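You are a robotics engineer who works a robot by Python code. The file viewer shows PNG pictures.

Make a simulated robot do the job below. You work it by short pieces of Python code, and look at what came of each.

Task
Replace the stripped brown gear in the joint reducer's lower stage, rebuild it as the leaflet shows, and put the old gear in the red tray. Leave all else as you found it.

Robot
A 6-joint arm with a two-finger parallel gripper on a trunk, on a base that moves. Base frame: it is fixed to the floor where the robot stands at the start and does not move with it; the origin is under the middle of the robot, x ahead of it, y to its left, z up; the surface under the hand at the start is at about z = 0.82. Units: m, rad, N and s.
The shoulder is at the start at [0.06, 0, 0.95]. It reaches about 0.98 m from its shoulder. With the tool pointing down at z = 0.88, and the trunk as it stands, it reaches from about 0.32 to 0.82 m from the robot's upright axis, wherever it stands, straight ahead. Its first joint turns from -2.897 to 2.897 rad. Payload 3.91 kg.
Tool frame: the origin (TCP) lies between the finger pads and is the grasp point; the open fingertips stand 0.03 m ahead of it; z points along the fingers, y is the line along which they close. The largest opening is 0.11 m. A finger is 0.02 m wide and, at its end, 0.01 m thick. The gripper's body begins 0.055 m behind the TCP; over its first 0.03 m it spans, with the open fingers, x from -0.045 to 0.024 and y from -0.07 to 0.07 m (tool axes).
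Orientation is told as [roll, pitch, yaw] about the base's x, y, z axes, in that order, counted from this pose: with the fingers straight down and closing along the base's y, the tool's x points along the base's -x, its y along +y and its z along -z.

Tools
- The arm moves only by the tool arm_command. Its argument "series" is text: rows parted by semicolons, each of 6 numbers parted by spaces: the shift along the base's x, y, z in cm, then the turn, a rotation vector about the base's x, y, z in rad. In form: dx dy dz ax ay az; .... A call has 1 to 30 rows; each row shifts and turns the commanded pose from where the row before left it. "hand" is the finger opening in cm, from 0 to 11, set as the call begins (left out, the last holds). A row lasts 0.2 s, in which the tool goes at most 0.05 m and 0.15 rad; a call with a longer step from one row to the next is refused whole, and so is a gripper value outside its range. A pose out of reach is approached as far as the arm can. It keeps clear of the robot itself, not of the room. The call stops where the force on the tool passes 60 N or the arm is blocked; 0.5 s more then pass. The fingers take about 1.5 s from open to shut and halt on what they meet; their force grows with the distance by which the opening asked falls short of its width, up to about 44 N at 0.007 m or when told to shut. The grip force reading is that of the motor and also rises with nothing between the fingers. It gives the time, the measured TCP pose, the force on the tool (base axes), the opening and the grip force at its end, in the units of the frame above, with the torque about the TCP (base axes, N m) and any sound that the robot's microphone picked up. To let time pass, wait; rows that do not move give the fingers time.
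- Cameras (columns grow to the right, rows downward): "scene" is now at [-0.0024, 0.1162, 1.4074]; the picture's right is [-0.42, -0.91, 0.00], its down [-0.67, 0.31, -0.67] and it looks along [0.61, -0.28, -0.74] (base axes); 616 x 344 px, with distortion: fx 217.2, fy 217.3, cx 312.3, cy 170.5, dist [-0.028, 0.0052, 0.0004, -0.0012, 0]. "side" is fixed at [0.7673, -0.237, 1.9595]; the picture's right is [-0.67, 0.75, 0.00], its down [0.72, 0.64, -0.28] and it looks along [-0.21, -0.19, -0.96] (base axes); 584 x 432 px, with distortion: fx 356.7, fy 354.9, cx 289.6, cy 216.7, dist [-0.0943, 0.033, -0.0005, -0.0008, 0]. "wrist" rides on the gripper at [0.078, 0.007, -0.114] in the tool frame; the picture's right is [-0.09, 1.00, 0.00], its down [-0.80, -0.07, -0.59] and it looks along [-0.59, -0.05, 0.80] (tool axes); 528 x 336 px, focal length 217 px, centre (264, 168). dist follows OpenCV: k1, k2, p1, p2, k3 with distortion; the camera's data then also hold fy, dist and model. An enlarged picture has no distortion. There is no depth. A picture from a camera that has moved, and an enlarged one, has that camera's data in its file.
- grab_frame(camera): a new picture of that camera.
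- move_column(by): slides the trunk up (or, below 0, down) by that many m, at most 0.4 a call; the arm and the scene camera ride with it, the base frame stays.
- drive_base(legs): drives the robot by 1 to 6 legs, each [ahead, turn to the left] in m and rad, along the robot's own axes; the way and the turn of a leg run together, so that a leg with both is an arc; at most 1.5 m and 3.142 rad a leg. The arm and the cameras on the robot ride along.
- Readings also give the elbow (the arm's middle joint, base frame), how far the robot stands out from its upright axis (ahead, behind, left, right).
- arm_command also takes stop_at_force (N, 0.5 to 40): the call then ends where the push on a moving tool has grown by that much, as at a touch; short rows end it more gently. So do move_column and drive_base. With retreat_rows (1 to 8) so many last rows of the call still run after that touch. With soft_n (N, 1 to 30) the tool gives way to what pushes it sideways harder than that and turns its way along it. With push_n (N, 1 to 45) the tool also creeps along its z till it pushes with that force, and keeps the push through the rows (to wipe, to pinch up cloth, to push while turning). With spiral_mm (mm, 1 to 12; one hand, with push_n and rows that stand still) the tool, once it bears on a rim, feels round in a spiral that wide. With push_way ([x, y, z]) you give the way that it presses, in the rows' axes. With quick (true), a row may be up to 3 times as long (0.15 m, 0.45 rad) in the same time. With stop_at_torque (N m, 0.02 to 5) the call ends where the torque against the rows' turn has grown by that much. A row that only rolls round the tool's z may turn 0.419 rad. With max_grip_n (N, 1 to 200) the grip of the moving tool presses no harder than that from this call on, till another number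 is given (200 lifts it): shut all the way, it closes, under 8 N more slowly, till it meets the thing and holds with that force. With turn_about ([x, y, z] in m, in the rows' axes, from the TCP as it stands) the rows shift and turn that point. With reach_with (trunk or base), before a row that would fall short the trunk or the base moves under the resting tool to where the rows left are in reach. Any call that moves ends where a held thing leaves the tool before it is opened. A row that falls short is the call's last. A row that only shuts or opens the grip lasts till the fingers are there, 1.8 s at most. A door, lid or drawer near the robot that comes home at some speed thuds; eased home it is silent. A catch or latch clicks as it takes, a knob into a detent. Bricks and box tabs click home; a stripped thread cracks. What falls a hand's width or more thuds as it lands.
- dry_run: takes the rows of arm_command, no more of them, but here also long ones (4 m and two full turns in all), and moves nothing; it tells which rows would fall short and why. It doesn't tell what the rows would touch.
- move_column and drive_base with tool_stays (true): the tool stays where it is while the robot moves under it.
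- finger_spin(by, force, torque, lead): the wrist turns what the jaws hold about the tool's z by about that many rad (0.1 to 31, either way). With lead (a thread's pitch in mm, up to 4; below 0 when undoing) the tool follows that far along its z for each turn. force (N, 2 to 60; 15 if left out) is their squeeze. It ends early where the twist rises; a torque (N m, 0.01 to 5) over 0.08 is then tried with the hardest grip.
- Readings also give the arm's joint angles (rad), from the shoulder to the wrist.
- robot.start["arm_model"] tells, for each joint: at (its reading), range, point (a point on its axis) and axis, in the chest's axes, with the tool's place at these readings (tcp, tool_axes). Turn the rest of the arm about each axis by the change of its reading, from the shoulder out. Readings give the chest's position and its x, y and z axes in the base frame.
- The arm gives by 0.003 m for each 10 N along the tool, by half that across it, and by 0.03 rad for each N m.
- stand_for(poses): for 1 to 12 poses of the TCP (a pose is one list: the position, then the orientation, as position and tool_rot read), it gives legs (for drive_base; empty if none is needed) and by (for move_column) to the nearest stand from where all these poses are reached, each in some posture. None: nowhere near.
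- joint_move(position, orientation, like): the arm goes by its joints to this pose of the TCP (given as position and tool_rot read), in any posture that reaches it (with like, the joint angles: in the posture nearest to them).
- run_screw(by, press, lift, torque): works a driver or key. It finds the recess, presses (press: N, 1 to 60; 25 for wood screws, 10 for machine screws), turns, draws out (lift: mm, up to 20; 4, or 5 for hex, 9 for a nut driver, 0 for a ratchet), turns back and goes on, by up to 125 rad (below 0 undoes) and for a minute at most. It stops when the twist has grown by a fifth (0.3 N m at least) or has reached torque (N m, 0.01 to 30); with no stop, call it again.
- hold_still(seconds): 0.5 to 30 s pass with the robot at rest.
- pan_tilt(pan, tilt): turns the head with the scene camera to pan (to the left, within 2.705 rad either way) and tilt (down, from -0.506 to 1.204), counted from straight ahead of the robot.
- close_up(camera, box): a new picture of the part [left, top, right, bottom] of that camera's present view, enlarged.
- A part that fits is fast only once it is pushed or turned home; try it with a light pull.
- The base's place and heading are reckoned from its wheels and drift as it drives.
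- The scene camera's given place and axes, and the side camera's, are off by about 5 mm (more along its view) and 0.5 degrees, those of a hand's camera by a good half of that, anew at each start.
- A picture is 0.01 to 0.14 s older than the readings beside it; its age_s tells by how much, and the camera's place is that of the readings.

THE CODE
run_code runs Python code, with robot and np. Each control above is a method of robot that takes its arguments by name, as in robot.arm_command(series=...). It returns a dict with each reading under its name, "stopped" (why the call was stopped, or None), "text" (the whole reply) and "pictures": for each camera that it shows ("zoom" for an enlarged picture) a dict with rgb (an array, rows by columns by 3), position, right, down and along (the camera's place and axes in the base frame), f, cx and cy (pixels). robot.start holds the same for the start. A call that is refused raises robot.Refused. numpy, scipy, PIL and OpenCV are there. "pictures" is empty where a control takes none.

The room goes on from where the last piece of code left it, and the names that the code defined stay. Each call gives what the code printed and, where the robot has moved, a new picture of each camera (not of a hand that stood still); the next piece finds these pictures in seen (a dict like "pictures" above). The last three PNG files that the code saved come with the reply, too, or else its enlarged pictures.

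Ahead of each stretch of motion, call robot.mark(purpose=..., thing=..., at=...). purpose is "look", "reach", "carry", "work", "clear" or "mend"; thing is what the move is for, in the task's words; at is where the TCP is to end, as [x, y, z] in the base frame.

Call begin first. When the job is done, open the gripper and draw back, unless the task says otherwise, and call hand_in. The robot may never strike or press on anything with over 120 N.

Request:
begin()

```text
The code runs in /workdir/runs/start0.
time_s: 0.0
position: [0.4261, -0.0565, 1.0226]
tool_rot: [-0.003, 0.0, 0.001]
ft_force: [-0.4, 0.4, 0.4]
wrist_torque: [0.0, -0.02, 0.0]
finger_gap: 0.1098
finger_force: 0.0
joint angles: [0.152, -0.045, 0.0, 2.059, 0.0, 1.127, -0.152]
elbow: [0.0815, -0.0028, 1.3478]
trunk travel left (down, up): [-0.375, 0.235]
robot x, y, heading: [-0.0036, -0.0005, -0.001]
stands out: [0.472, 0.26, 0.263, 0.263]
chest position: [-0.0001, 0.0005, 0.9502]
chest axes: [[1.0, 0.0, -0.0001], [0.0, 1.0, 0.0], [0.0001, 0.0, 1.0]]
head pan, tilt: [-0.428, 0.833]
at 0 s; pictures: scene, wrist, side
```

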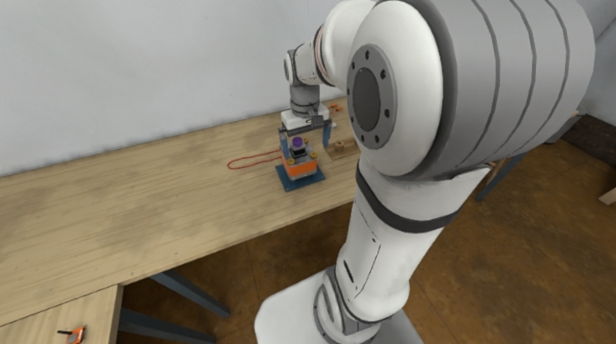

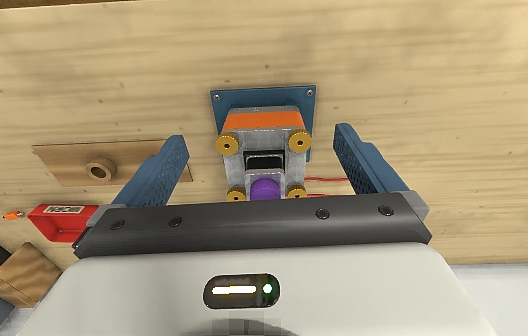

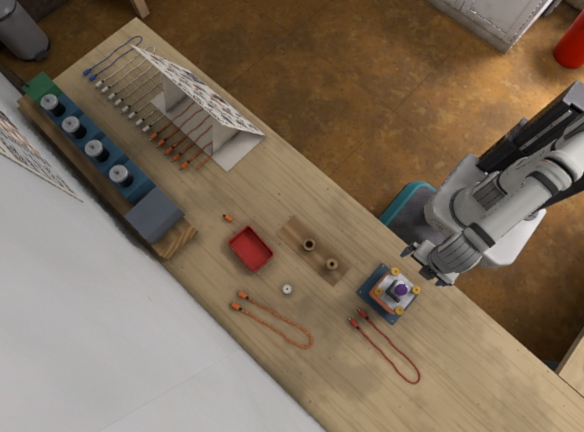

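```python
from PIL import Image
import cv2
print(robot.start.keys())
print(robot.start['arm_model'])
for k,v in robot.start['pictures'].items():
    print(k,{a:b for a,b in v.items() if a!='rgb'})
def save(p,name,scale=1):
    im=Image.fromarray(np.asarray(p['rgb'] if isinstance(p,dict) else p).astype(np.uint8))
    if scale!=1: im=im.resize((int(im.width*scale),int(im.height*scale)),Image.LANCZOS)
    im.save(name)
r=robot.close_up(camera='side',box=[340,240,450,340]); save(r['pictures']['zoom'],'a.png'); print(r['text'])
r=robot.close_up(camera='side',box=[210,200,360,310]); save(r['pictures']['zoom'],'b.png')
r=robot.close_up(camera='side',box=[120,30,280,180]); save(r['pictures']['zoom'],'c.png')
```

```text
dict_keys(['stopped', 'text', 'time_s', 'position', 'tool_rot', 'ft_force', 'wrist_torque', 'finger_gap', 'finger_force', 'joint angles', 'elbow', 'trunk travel left (down, up)', 'robot x, y, heading', 'stands out', 'chest position', 'chest axes', 'head pan, tilt', 'pictures', 'arm_model'])
{'at': [0.15202, -0.04573, 0.0, 2.05949, 0.0, 1.12766, -0.15202], 'range': [[-2.86234, 2.86234], [-1.46608, 2.05949], [0.0, 0.0], [0.03491, 2.56563], [-2.86234, 2.86234], [-2.00713, 2.00713], [-3.00197, 3.00197]], 'point': [[0.06, 0.0, -0.1598], [0.06, 0.0, 0.0002], [0.0545, 0.0008, 0.12], [0.0792, -0.003, 0.4015], [0.201, -0.0216, 0.3849], [0.4257, -0.0561, 0.277], [0.4257, -0.0561, 0.207]], 'axis': [[0.0001, 0.0, -1.0], [0.1515, 0.9885, 0.0], [0.0, 0.0, 0.0], [0.1515, 0.9885, 0.0], [0.8931, -0.1369, -0.4286], [0.1515, 0.9885, 0.0], [0.0001, -0.0001, -1.0]], 'slides': [False, False, False, False, False, False, False], 'tcp': [0.4257, -0.0561, 0.072], 'tool_axes': [[-1.0, 0.0, -0.0001], [0.0, 1.0, -0.0001], [0.0001, -0.0001, -1.0]]}
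scene {'position': array([-0.0024,  0.1162,  1.4074]), 'right': array([-0.4155, -0.9096,  0.    ]), 'down': array([-0.6733,  0.3075, -0.6724]), 'along': array([ 0.6116, -0.2794, -0.7402]), 'f': 217.2, 'cx': 312.3, 'cy': 170.5, 'fy': 217.3, 'dist': array([-0.028 ,  0.0052,  0.0004, -0.0012,  0.    ]), 'model': 'radial', 'age_s': 0.114}
wrist {'position': array([ 0.3475, -0.0497,  1.1362]), 'right': array([ 8.87e-02,  9.96e-01, -1.00e-04]), 'down': array([ 0.8008, -0.0713,  0.5947]), 'along': array([ 0.5923, -0.0528, -0.804 ]), 'f': 217.3, 'cx': 264.0, 'cy': 168.0, 'age_s': 0.112}
side {'position': array([ 0.7673, -0.237 ,  1.9595]), 'right': array([-0.6651,  0.7468,  0.    ]), 'down': array([ 0.717 ,  0.6386, -0.2794]), 'along': array([-0.2087, -0.1858, -0.9602]), 'f': 356.7, 'cx': 289.6, 'cy': 216.7, 'fy': 354.9, 'dist': array([-0.0943,  0.033 , -0.0005, -0.0008,  0.    ]), 'model': 'radial', 'age_s': 0.122}
4.18 times; it has an f, cx and cy of its own
at 0 s; pictures: a.png, b.png, c.png
```

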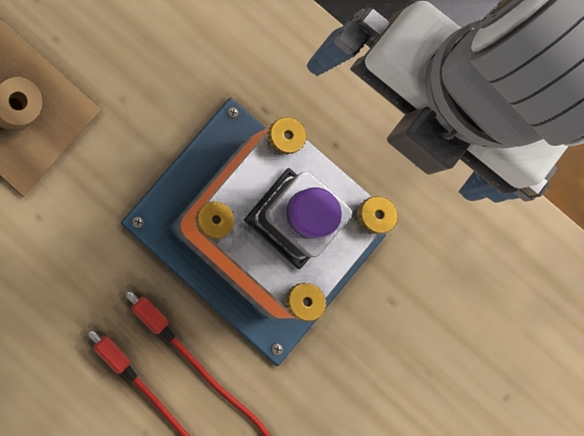

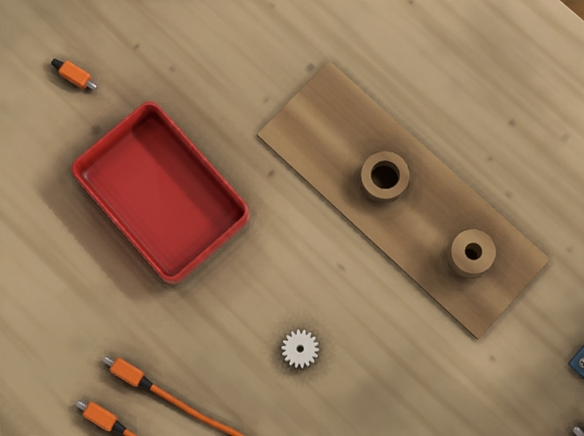

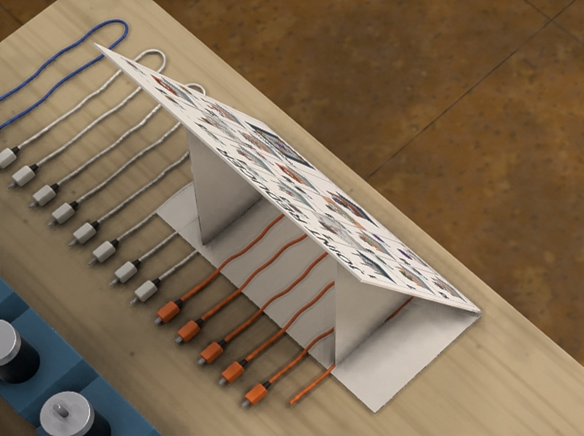

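```python
def ray(p,u,v):
    f=p['f']; fy=p.get('fy',f)
    if 'dist' in p and p['dist'] is not None and np.any(p['dist']):
        K=np.array([[f,0,p['cx']],[0,fy,p['cy']],[0,0,1.]])
        xy=cv2.undistortPoints(np.array([[[u,v]]],float),K,np.array(p['dist'],float))[0,0]
    else: xy=np.array([(u-p['cx'])/f,(v-p['cy'])/fy])
    d=np.array(p['along'])+xy[0]*np.array(p['right'])+xy[1]*np.array(p['down'])
    return np.array(p['position']),d/np.linalg.norm(d)
def onz(p,u,v,z):
    o,d=ray(p,u,v); return o+d*(z-o[2])/d[2]
def proj(p,X):
    X=np.asarray(X,float)-np.array(p['position'])
    c=np.array([X@np.array(p['right']),X@np.array(p['down']),X@np.array(p['along'])])
    x,y=c[0]/c[2],c[1]/c[2]
    if 'dist' in p and p['dist'] is not None:
        k1,k2,p1,p2,k3=p['dist']; r2=x*x+y*y
        s=1+k1*r2+k2*r2*r2+k3*r2**3
        x,y=x*s+2*p1*x*y+p2*(r2+2*x*x), y*s+p1*(r2+2*y*y)+2*p2*x*y
    return np.array([p['cx']+p['f']*x,p['cy']+p.get('fy',p['f'])*y])
def tri(*obs):
    A=np.zeros((3,3));b=np.zeros(3);L=[]
    for p,u,v in obs:
        o,d=ray(p,u,v);M=np.eye(3)-np.outer(d,d);A+=M;b+=M@o;L.append((o,M))
    X=np.linalg.solve(A,b)
    return X,[float(np.linalg.norm(M@(X-o))) for o,M in L]
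np.set_printoptions(precision=4,suppress=True)
S0=robot.start['pictures']
sd=S0['side']
for n,(u,v) in dict(leafR=(263,136),leafRb=(227,169),tray=(250,249),gear=(287,289),h1=(309,245),h2=(332,264),red=(390,294)).items():
    print(n,onz(sd,u,v,0.82))
r=robot.close_up(camera='side',box=[0,100,110,210]); save(r['pictures']['zoom'],'a.png')
r=robot.close_up(camera='scene',box=[260,110,370,200]); save(r['pictures']['zoom'],'b.png')
r=robot.close_up(camera='wrist',box=[190,70,340,210]); save(r['pictures']['zoom'],'c.png')
```

```text
leafR [ 0.357  -0.7298  0.82  ]
leafRb [ 0.5347 -0.7355  0.82  ]
tray [ 0.6871 -0.4805  0.82  ]
gear [ 0.7033 -0.3049  0.82  ]
h1 [ 0.5496 -0.3462  0.82  ]
h2 [ 0.5478 -0.2499  0.82  ]
red [ 0.4995 -0.0497  0.82  ]
at 0 s; pictures: a.png, b.png, c.png
```

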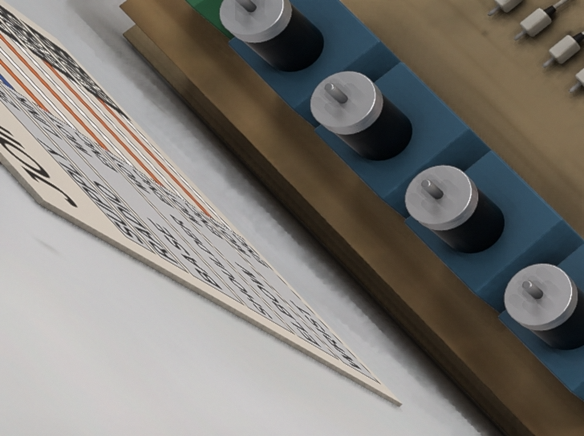

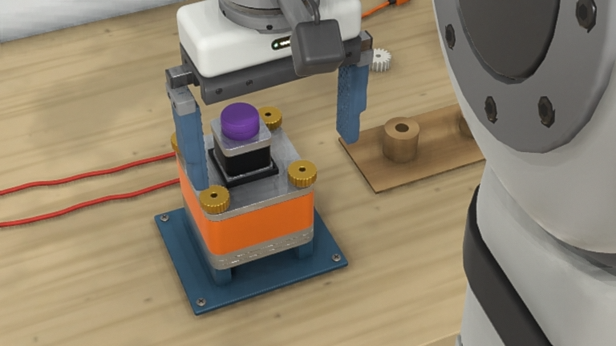

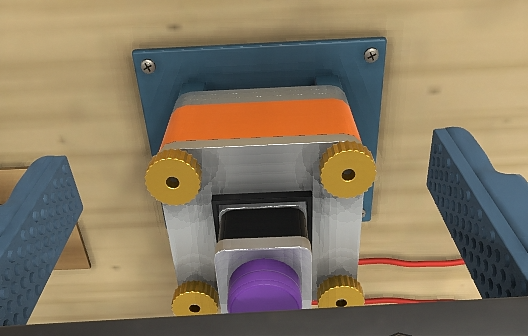

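```python
robot.mark(purpose="look",thing="leaflet",at=[0.4261,-0.0565,1.0226])
r=robot.pan_tilt(pan=-1.15,tilt=0.40)
print(r['text'])
```

```text
time_s: 1.5
position: [0.4261, -0.0565, 1.0226]
tool_rot: [-0.003, 0.0, 0.001]
ft_force: [0.4, -0.5, -0.2]
wrist_torque: [0.0, 0.03, 0.03]
finger_gap: 0.1098
finger_force: 0.0
joint angles: [0.152, -0.045, 0.0, 2.059, 0.0, 1.127, -0.152]
elbow: [0.0815, -0.0028, 1.3478]
trunk travel left (down, up): [-0.375, 0.235]
robot x, y, heading: [-0.0036, -0.0005, -0.001]
stands out: [0.472, 0.26, 0.263, 0.263]
chest position: [-0.0001, 0.0005, 0.9502]
chest axes: [[1.0, 0.0, 0.0], [0.0, 1.0, 0.0], [0.0, 0.0, 1.0]]
head pan, tilt: [-1.152, 0.4]
at 1 s; pictures: scene, wrist, side
```

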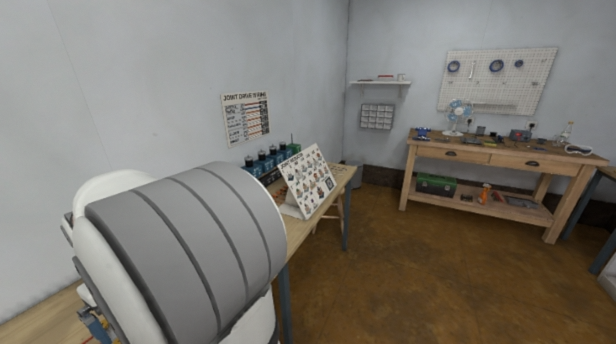

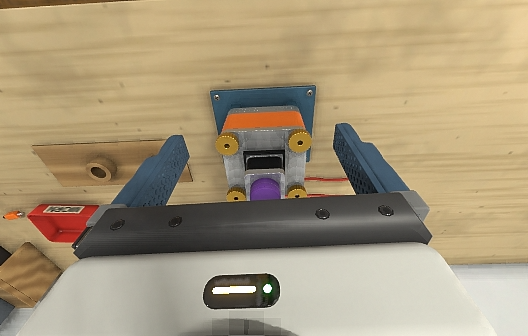

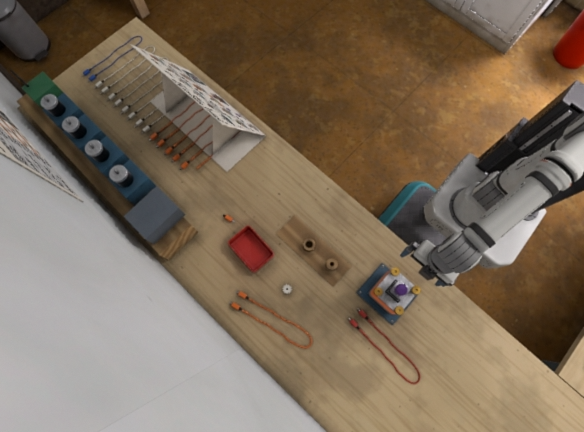

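```python
r=robot.close_up(camera='scene',box=[258,140,360,198]); z1=r['pictures']['zoom']; save(z1,'a.png',2); print(r['text'],z1['rgb'].shape)
r=robot.close_up(camera='scene',box=[258,168,360,226]); z2=r['pictures']['zoom']; save(z2,'b.png',2)
r=robot.close_up(camera='scene',box=[195,90,297,148]); z3=r['pictures']['zoom']; save(z3,'c.png',2)
```

```text
5.97 times; it has an f, cx and cy of its own (346, 616, 3)
at 1 s; pictures: a.png, b.png, c.png
```

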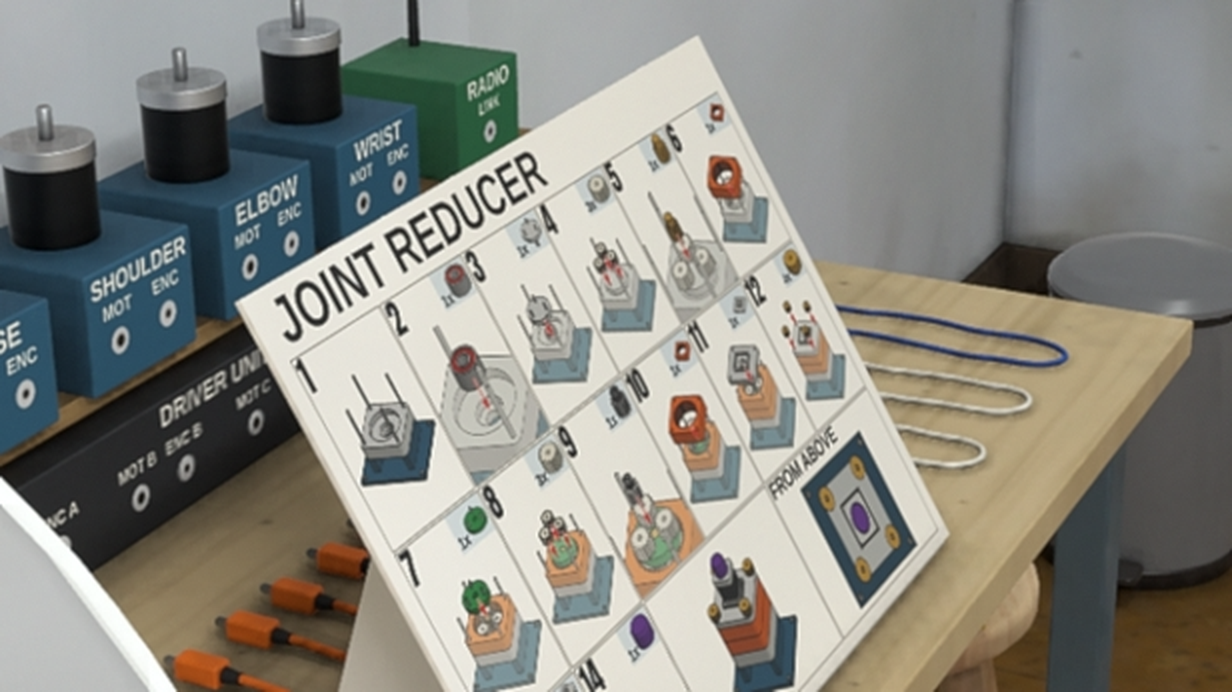

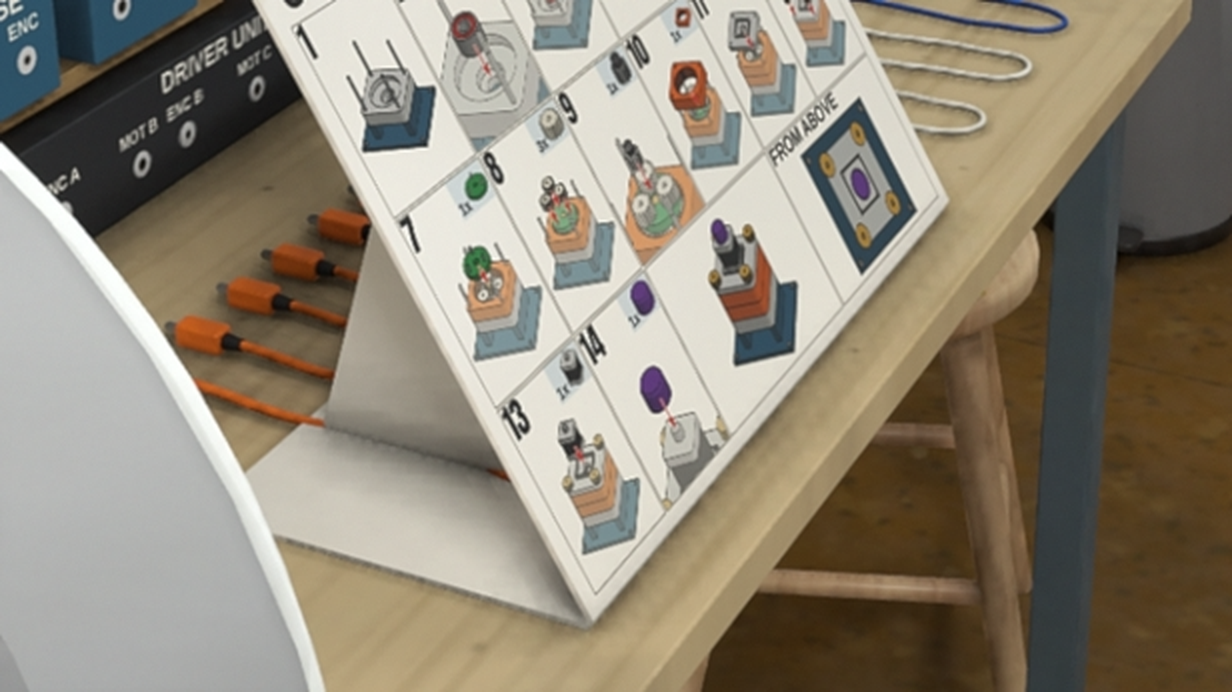

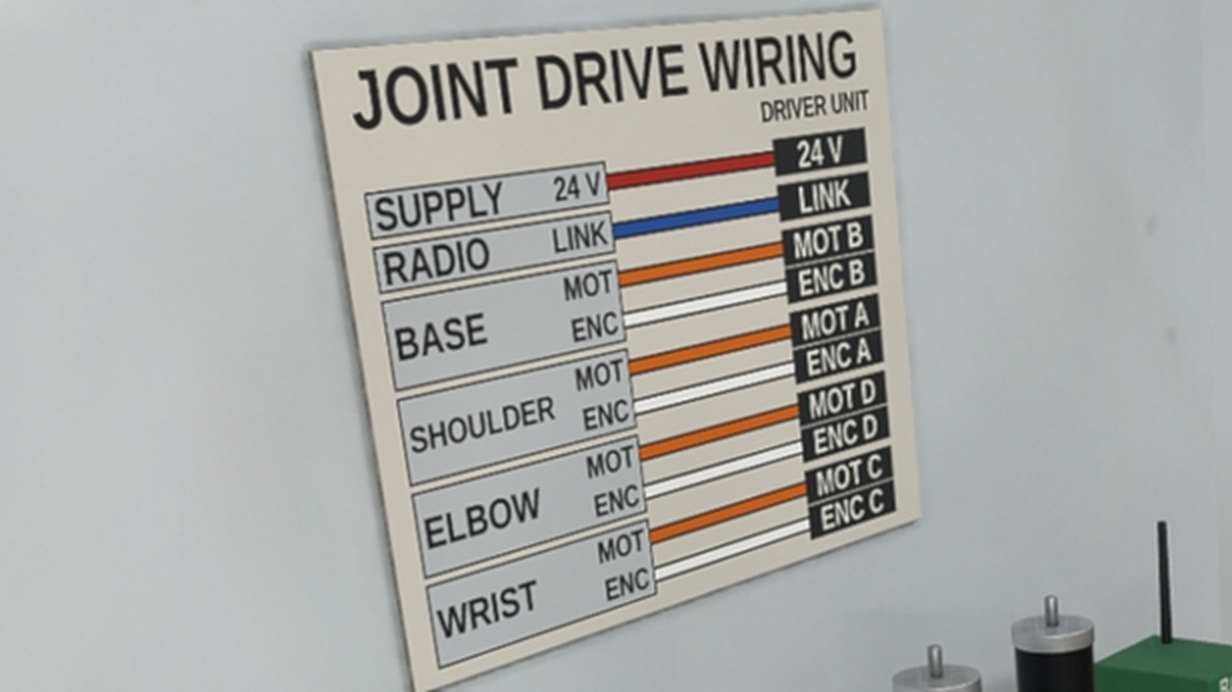

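```python
def dirs(p,uv): return np.array([ray(p,u,v)[1] for u,v in uv])
TL=ray(z1,237/2,302/2)[1]; TR=ray(z1,697/2,36/2)[1]; BR=ray(z2,949/2,200/2)[1]; BL=ray(z2,589/2,622/2)[1]
o=z1['position']
W,H=2000,1400
acc=np.zeros((H,W,3));wt=np.zeros((H,W,1))
rng=np.random.default_rng(0)
for i in range(16):
    dx,dy=rng.uniform(-6,6),rng.uniform(-3,3)
    t=140 if i%2 else 166
    b=[int(258+dx),int(t+dy),int(258+dx)+100,int(t+dy)+56]
    p=robot.close_up(camera='scene',box=b)['pictures']['zoom']
    src=np.array([proj(p,o+d) for d in (TL,TR,BR,BL)],np.float32)
    Hm=cv2.getPerspectiveTransform(src,np.array([[0,0],[W,0],[W,H],[0,H]],np.float32))
    im=cv2.warpPerspective(p['rgb'].astype(np.float32),Hm,(W,H),flags=cv2.INTER_CUBIC)
    m=np.zeros(p['rgb'].shape[:2],np.float32);m[3:-3,3:-3]=1
    m=cv2.warpPerspective(m,Hm,(W,H))[...,None]
    acc+=im*m;wt+=m
L=acc/np.maximum(wt,1e-3)
Ls=np.clip(L+1.0*(L-cv2.GaussianBlur(L,(0,0),6)),0,255)
save(Ls[150:1000,:1050],'a.png');save(Ls[150:1000,950:],'b.png');save(Ls[950:,:],'c.png',0.7)
```

```text
at 1 s; pictures: a.png, b.png, c.png
```

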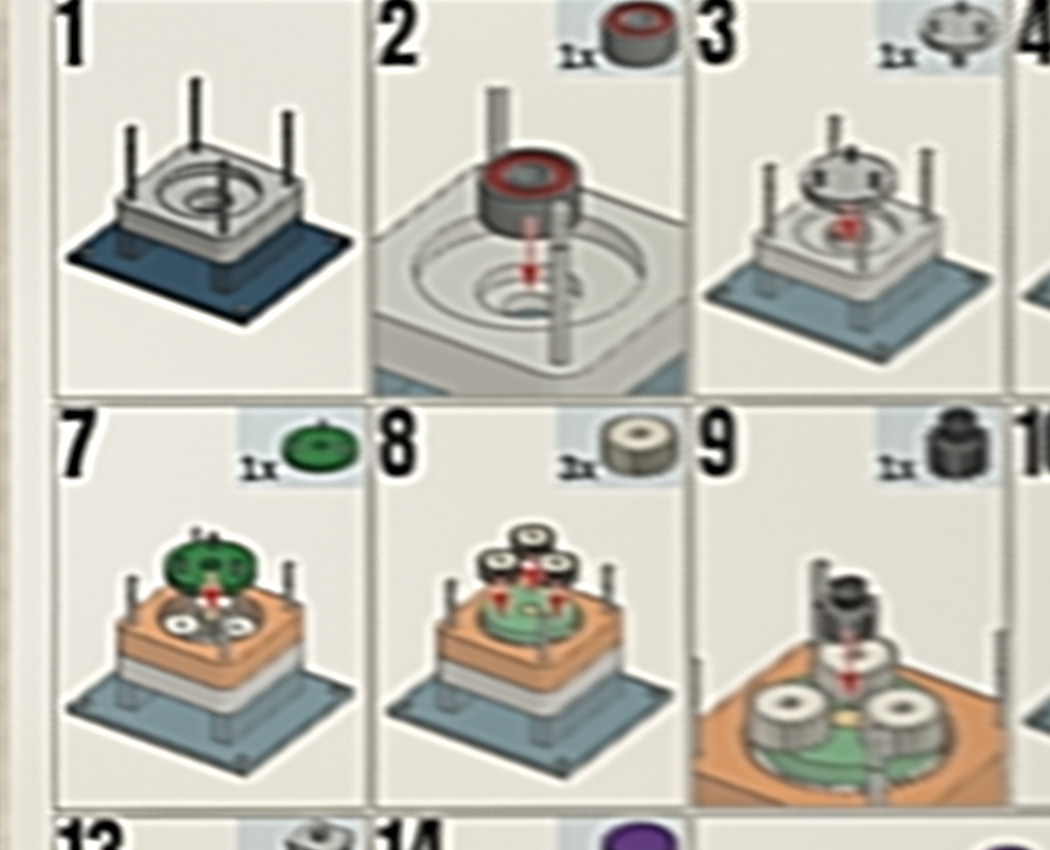

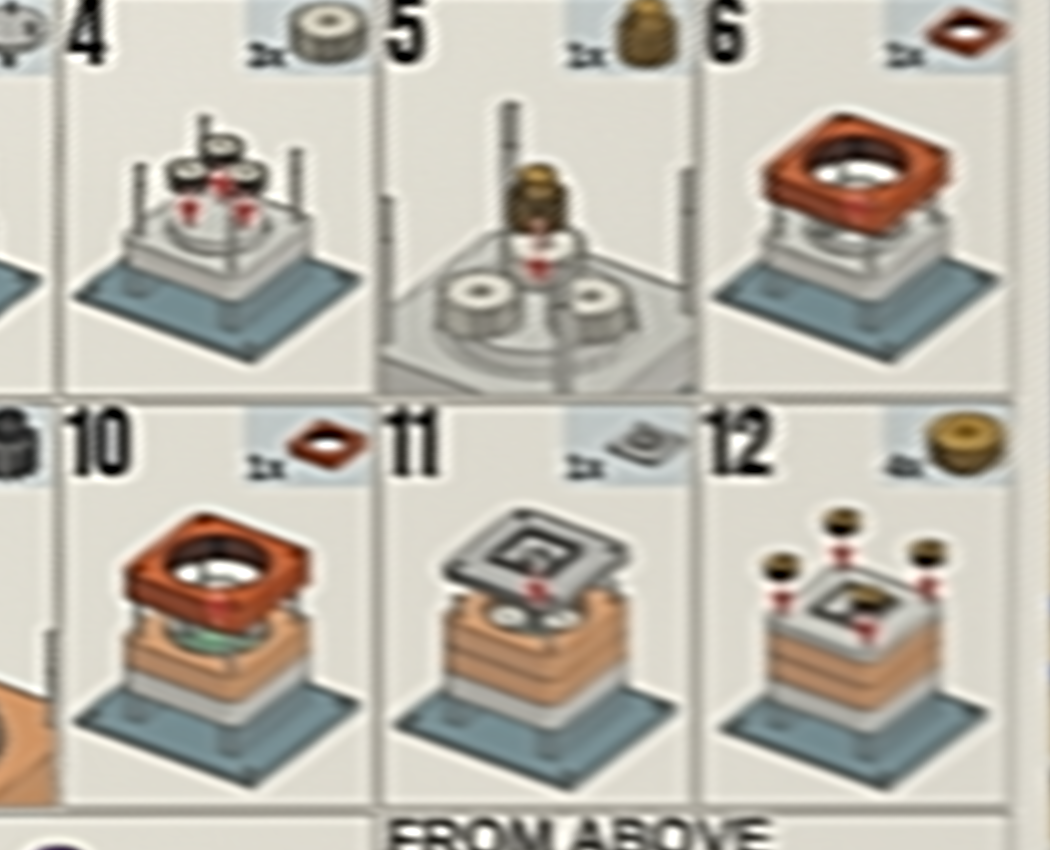

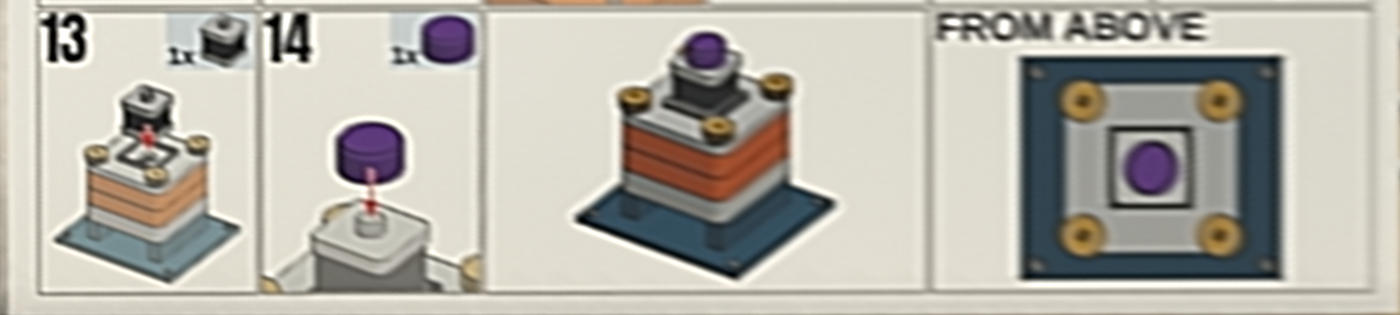

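```python
robot.mark(purpose="look",thing="joint reducer",at=[0.4261,-0.0565,1.0226])
r=robot.pan_tilt(pan=-0.35,tilt=0.80)
def zoom(cam,c,w=None):
    if cam=='wrist': W,H=528,336
    elif cam=='side': W,H=584,432
    else: W,H=616,344
    w=w or W/6; h=w*H/W
    l=min(max(c[0]-w/2,0),W-w); t=min(max(c[1]-h/2,0),H-h)
    r=robot.close_up(camera=cam,box=[int(round(l)),int(round(t)),int(round(l+w)),int(round(t+h))])
    return r['pictures']['zoom']
def frame(cam): return robot.grab_frame(camera=cam)['pictures'][cam]
sc=frame('scene')
zs=zoom('scene',proj(sc,[0.5,-0.05,0.88])); save(zs,'a.png',2)
zd=zoom('side',(391,293)); save(zd,'b.png',2)
zw=zoom('wrist',(262,142),170); save(zw,'c.png',2)
for z in (zs,zd,zw): print({a:b for a,b in z.items() if a!='rgb'})
```

```text
{'position': array([0.0016, 0.1215, 1.4101]), 'right': array([-0.3432, -0.9392,  0.    ]), 'down': array([-0.6742,  0.2463, -0.6963]), 'along': array([ 0.654 , -0.239 , -0.7178]), 'f': 1296.1, 'cx': 324.3, 'cy': 188.2, 'age_s': 0.126}
{'position': array([ 0.7673, -0.237 ,  1.9595]), 'right': array([-0.6651,  0.7468,  0.    ]), 'down': array([ 0.717 ,  0.6386, -0.2794]), 'along': array([-0.2087, -0.1858, -0.9602]), 'f': 2045.3, 'cx': -301.9, 'cy': -230.9, 'age_s': 0.1}
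{'position': array([ 0.3475, -0.0497,  1.1362]), 'right': array([ 0.0887,  0.996 , -0.0001]), 'down': array([ 0.8008, -0.0713,  0.5947]), 'along': array([ 0.5923, -0.0528, -0.804 ]), 'f': 675.0, 'cx': 270.2, 'cy': 248.8, 'age_s': 0.123}
at 3 s; pictures: scene, wrist, side, a.png, b.png, c.png
```

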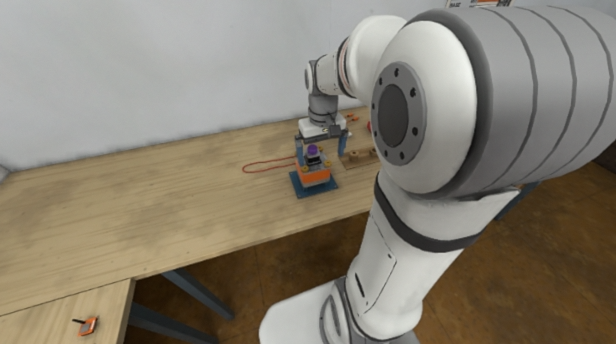

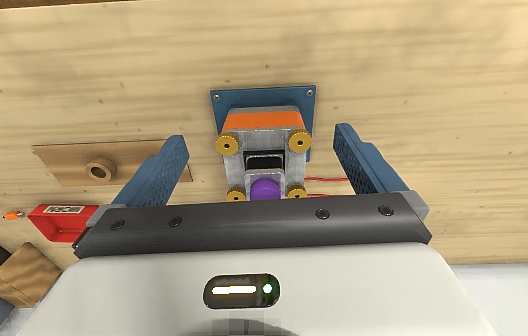

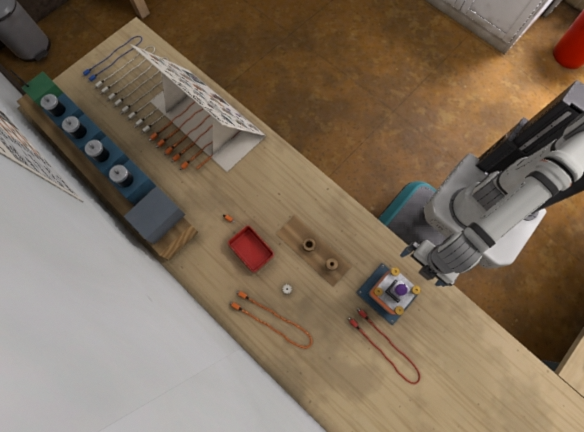

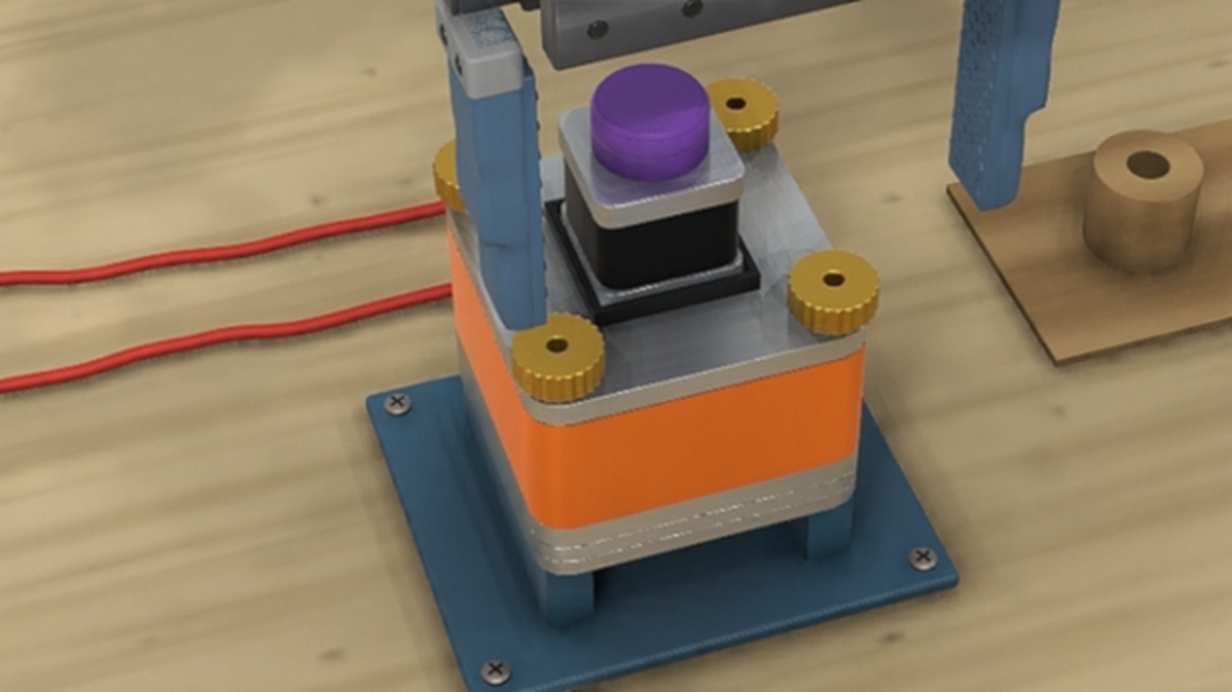

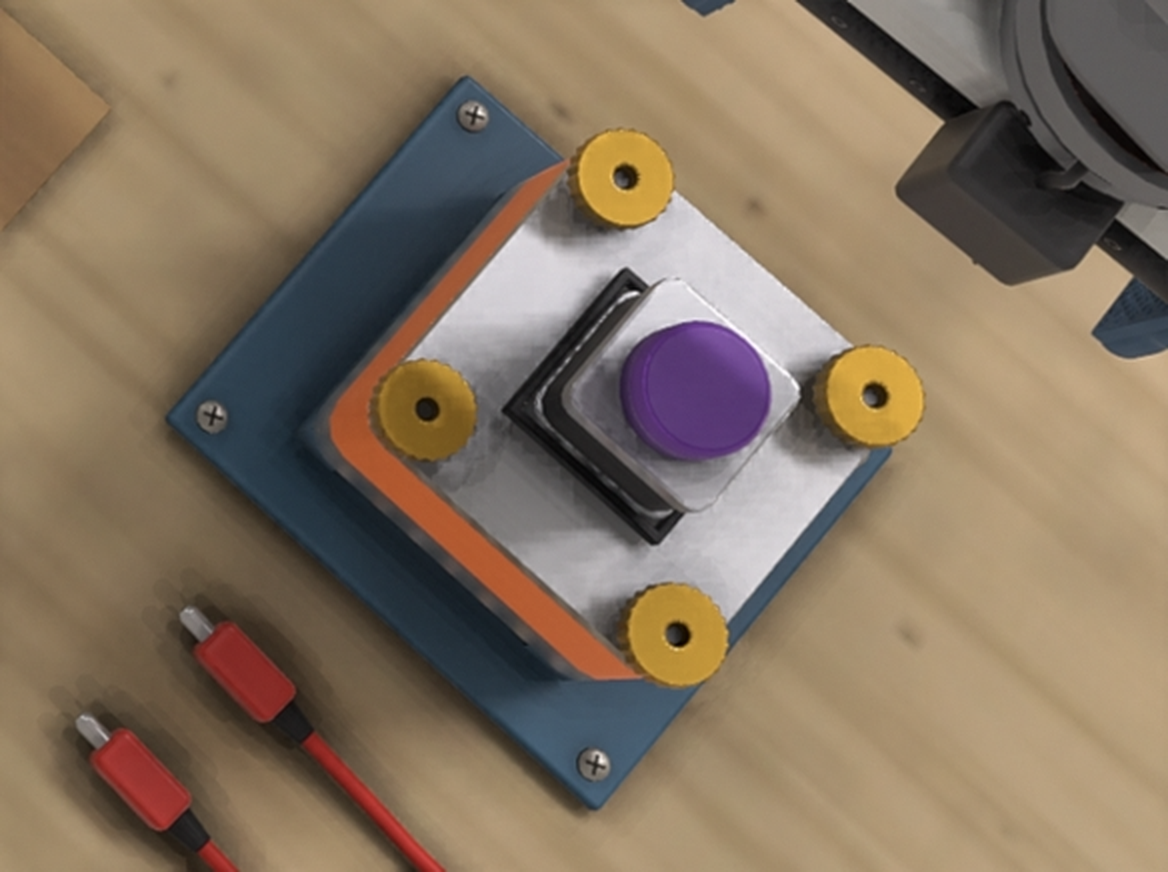

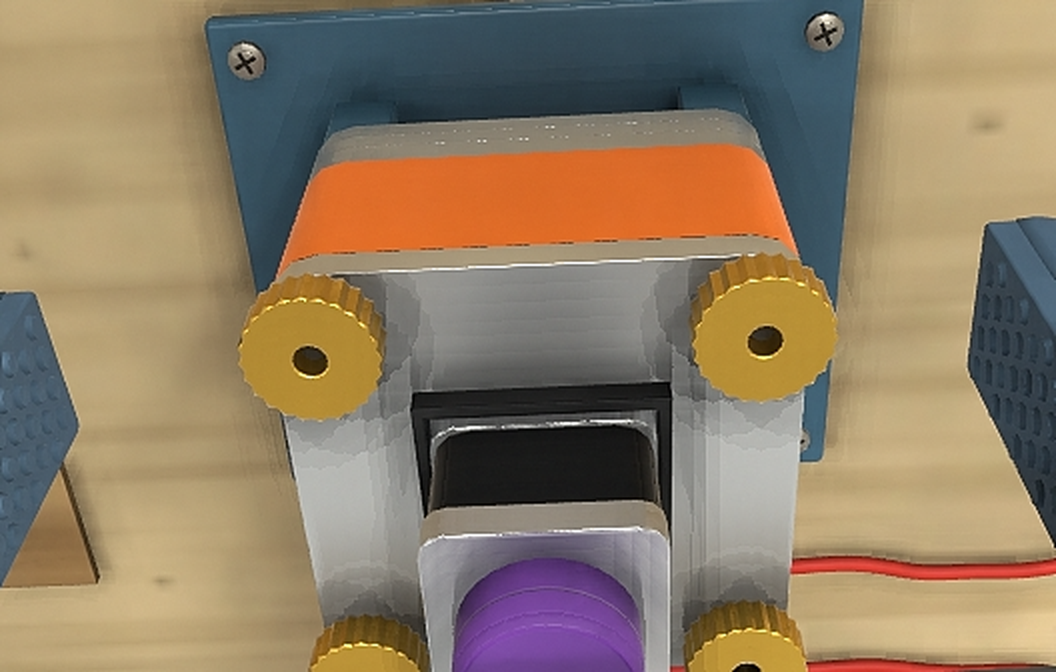

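```python
def h(u,v,s=2): return ((u+0.5)/s-0.5,(v+0.5)/s-0.5)
OS=dict(A=(834,279),B=(557,345),D=(736,103),sA=(922,556),sB=(496,670),sC=(397,402),K=(650,101))
OD=dict(A=(625,177),B=(874,396),C=(677,634),D=(427,409),sA=(474,116),sD=(212,416),sC=(594,764),K=(705,387))
OW=dict(A=(310,361),B=(765,342),sA=(246,62),sB=(824,33))
for n in ['A','B','D','sA','sB','sC','K']:
    obs=[(p,*h(*O[n])) for p,O in ((zs,OS),(zd,OD),(zw,OW)) if n in O]
    print(n,*tri(*obs))
    if len(obs)==3:
        print('   sw',*tri(obs[0],obs[2])); print('   dw',*tri(obs[1],obs[2])); print('   sd',*tri(obs[0],obs[1]))
for z in (0.93,0.935,0.94):
    print(z,[onz(zd,*h(*OD[n]),z)[:2] for n in 'ABCD'],[onz(zw,*h(*OW[n]),z)[:2] for n in 'AB'])
zw2=zoom('wrist',(262,180),110); save(zw2,'a.png',2)
zb=zoom('side',(318,255)); save(zb,'b.png',2)
zg=zoom('side',(287,289)); save(zg,'c.png',2)
```

```text
A [ 0.4626 -0.0984  0.9289] [0.0038432489940158723, 0.0031914054474978066, 0.004191515452471897]
   sw [ 0.4789 -0.1076  0.9065] [0.0006128461526690908, 0.0006128461526690017]
   dw [ 0.4638 -0.098   0.935 ] [0.002135356989157027, 0.0021353569891569505]
   sd [ 0.461  -0.097   0.9262] [0.002389174844315218, 0.002389174844315241]
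B [ 0.4655 -0.0196  0.9281] [0.004303145635614963, 0.0030327231629526078, 0.00423678151364893]
   sw [ 0.4725 -0.0217  0.9188] [0.0032629714961457715, 0.0032629714961457954]
   dw [ 0.4668 -0.0199  0.9345] [0.0019098061775240228, 0.0019098061775239506]
   sd [ 0.4634 -0.0186  0.9258] [0.00266593208709911, 0.0026659320870992104]
D [ 0.5395 -0.0992  0.9256] [0.0025274272148288774, 0.0025274272148287894]
sA [ 0.4448 -0.1253  0.8205] [0.002886401366786341, 0.0033725734755983435, 0.00337881989328799]
   sw [ 0.4514 -0.1313  0.807 ] [0.00015112709435944412, 0.00015112709435946282]
   dw [ 0.446  -0.1245  0.8273] [0.0021898528895744613, 0.0021898528895743573]
   sd [ 0.4436 -0.1239  0.8189] [0.002462737050300492, 0.00246273705030047]
sB [0.4532 0.0063 0.8118] [0.0027259768018141643, 0.0027259768018141244]
sC [0.56   0.0053 0.8174] [0.0029629990803591673, 0.0029629990803591607]
K [ 0.5009 -0.0586  0.9682] [0.0024059980697432536, 0.002405998069743202]
0.93 [array([ 0.4632, -0.0954]), array([ 0.4655, -0.017 ]), array([ 0.5436, -0.0192]), array([ 0.5415, -0.0975])] [array([ 0.4658, -0.1012]), array([ 0.469 , -0.0212])]
0.935 [array([ 0.4647, -0.0961]), array([ 0.467, -0.018]), array([ 0.5447, -0.0203]), array([ 0.5426, -0.0982])] [array([ 0.4629, -0.1   ]), array([ 0.4661, -0.0219])]
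0.94 [array([ 0.4661, -0.0967]), array([ 0.4685, -0.0191]), array([ 0.5458, -0.0214]), array([ 0.5437, -0.0989])] [array([ 0.46  , -0.0987]), array([ 0.4631, -0.0225])]
at 3 s; pictures: a.png, b.png, c.png
```

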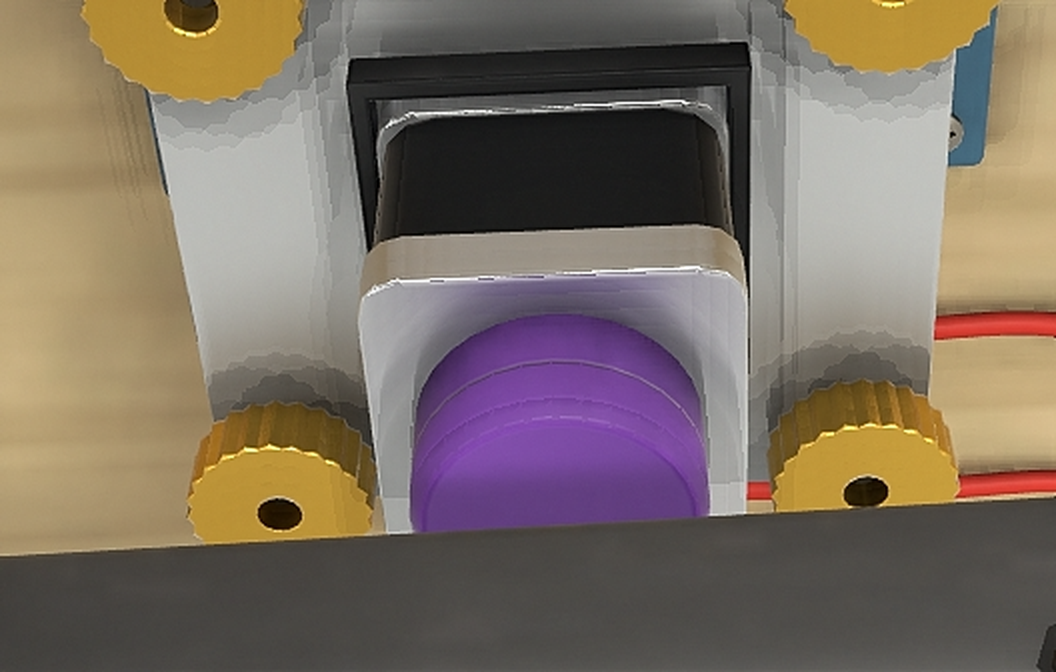

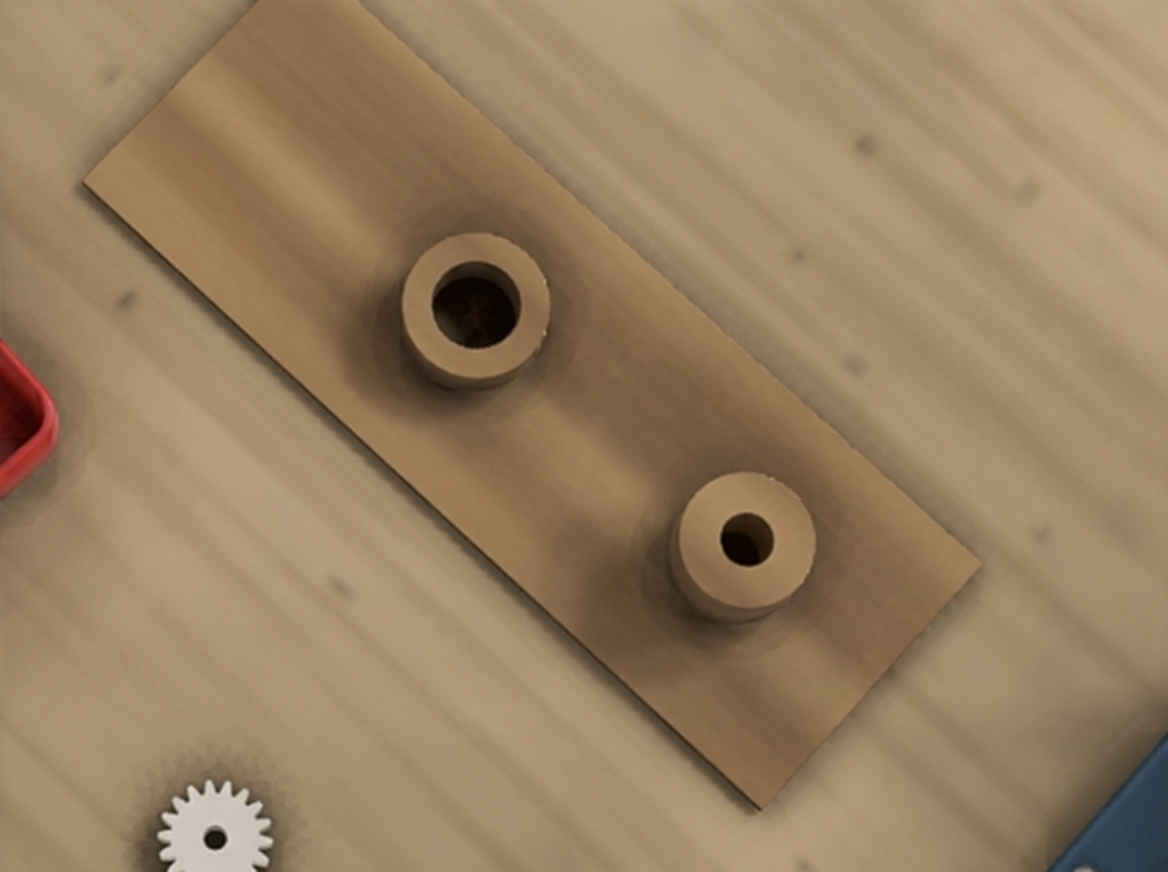

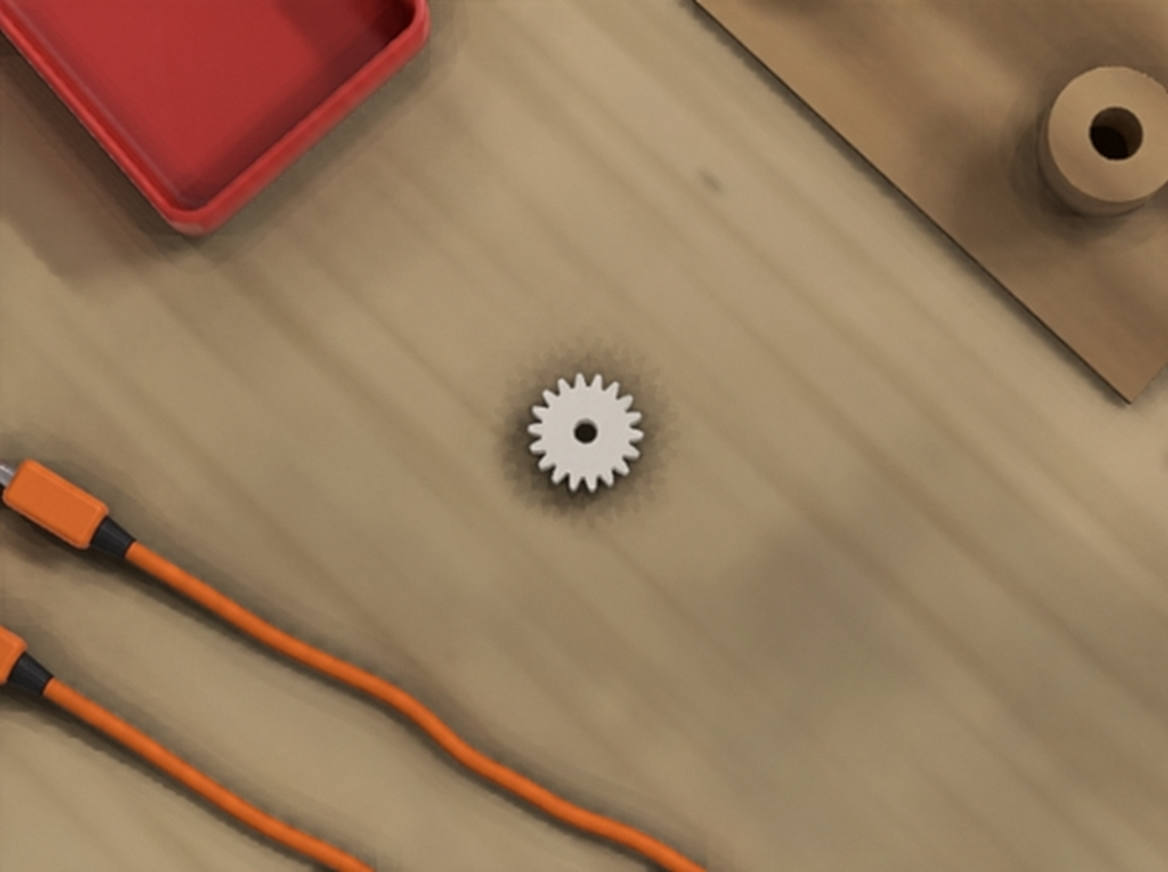

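```python
import time
from scipy.spatial.transform import Rotation as Rot
R0=np.diag([-1.,1,-1])
def Rtool(rpy): return Rot.from_euler('xyz',rpy).as_matrix()@R0
st=r
print(st['position'],st['tool_rot'],st['finger_gap'])
Rt=Rtool(st['tool_rot']);pt=np.array(st['position'])
fl=zoom('wrist',(165,160)); fr=zoom('wrist',(358,150))
def mark(p,pts,s=2,col=(255,0,0),im=None,rad=3):
    if im is None: im=cv2.resize(p['rgb'],None,fx=s,fy=s,interpolation=cv2.INTER_CUBIC)
    for X in pts:
        u,v=proj(p,X); cv2.circle(im,(int(round((u+0.5)*s-0.5)),int(round((v+0.5)*s-0.5))),rad,col,-1 if rad<4 else 1)
    return im
g=st['finger_gap']/2
pts=[pt+Rt@np.array([x,sy*y,z]) for x in (-0.01,0.01) for sy in (-1,1) for y in (g,g+0.01) for z in (0.03,0.0)]
save(mark(fl,pts),'a.png');save(mark(fr,pts),'b.png')
print(Rt.T@(zw['position']-pt),Rt.T@zw['right'],Rt.T@zw['down'],Rt.T@zw['along'])
```

```text
[0.4261, -0.0565, 1.0226] [-0.003, 0.0, 0.001] 0.1098
[ 0.0786  0.0065 -0.1136] [-0.0897  0.9959 -0.0029] [-0.8007 -0.0739 -0.5945] [-0.5922 -0.051   0.8042]
at 3 s; pictures: a.png, b.png
```

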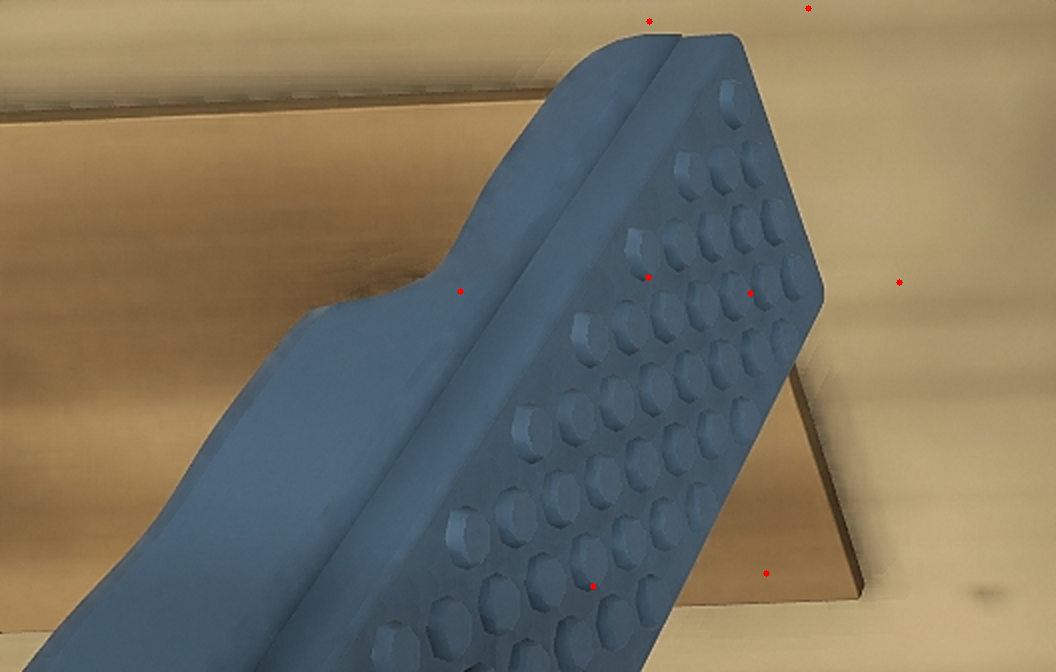

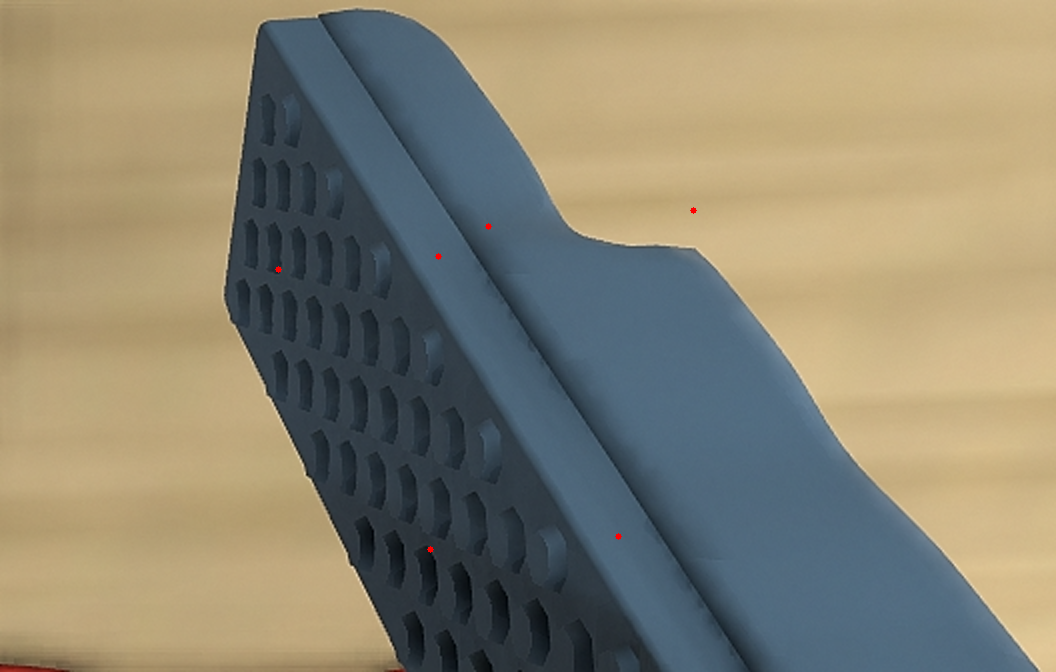

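```python
fl2=zoom('wrist',(135,175),130); fr2=zoom('wrist',(385,165),130)
save(fl2,'a.png',2);save(fr2,'b.png',2)
zh=zoom('scene',proj(sc,[0.426,-0.056,1.04])); save(zh,'c.png',2)
```

```text
at 3 s; pictures: a.png, b.png, c.png
```

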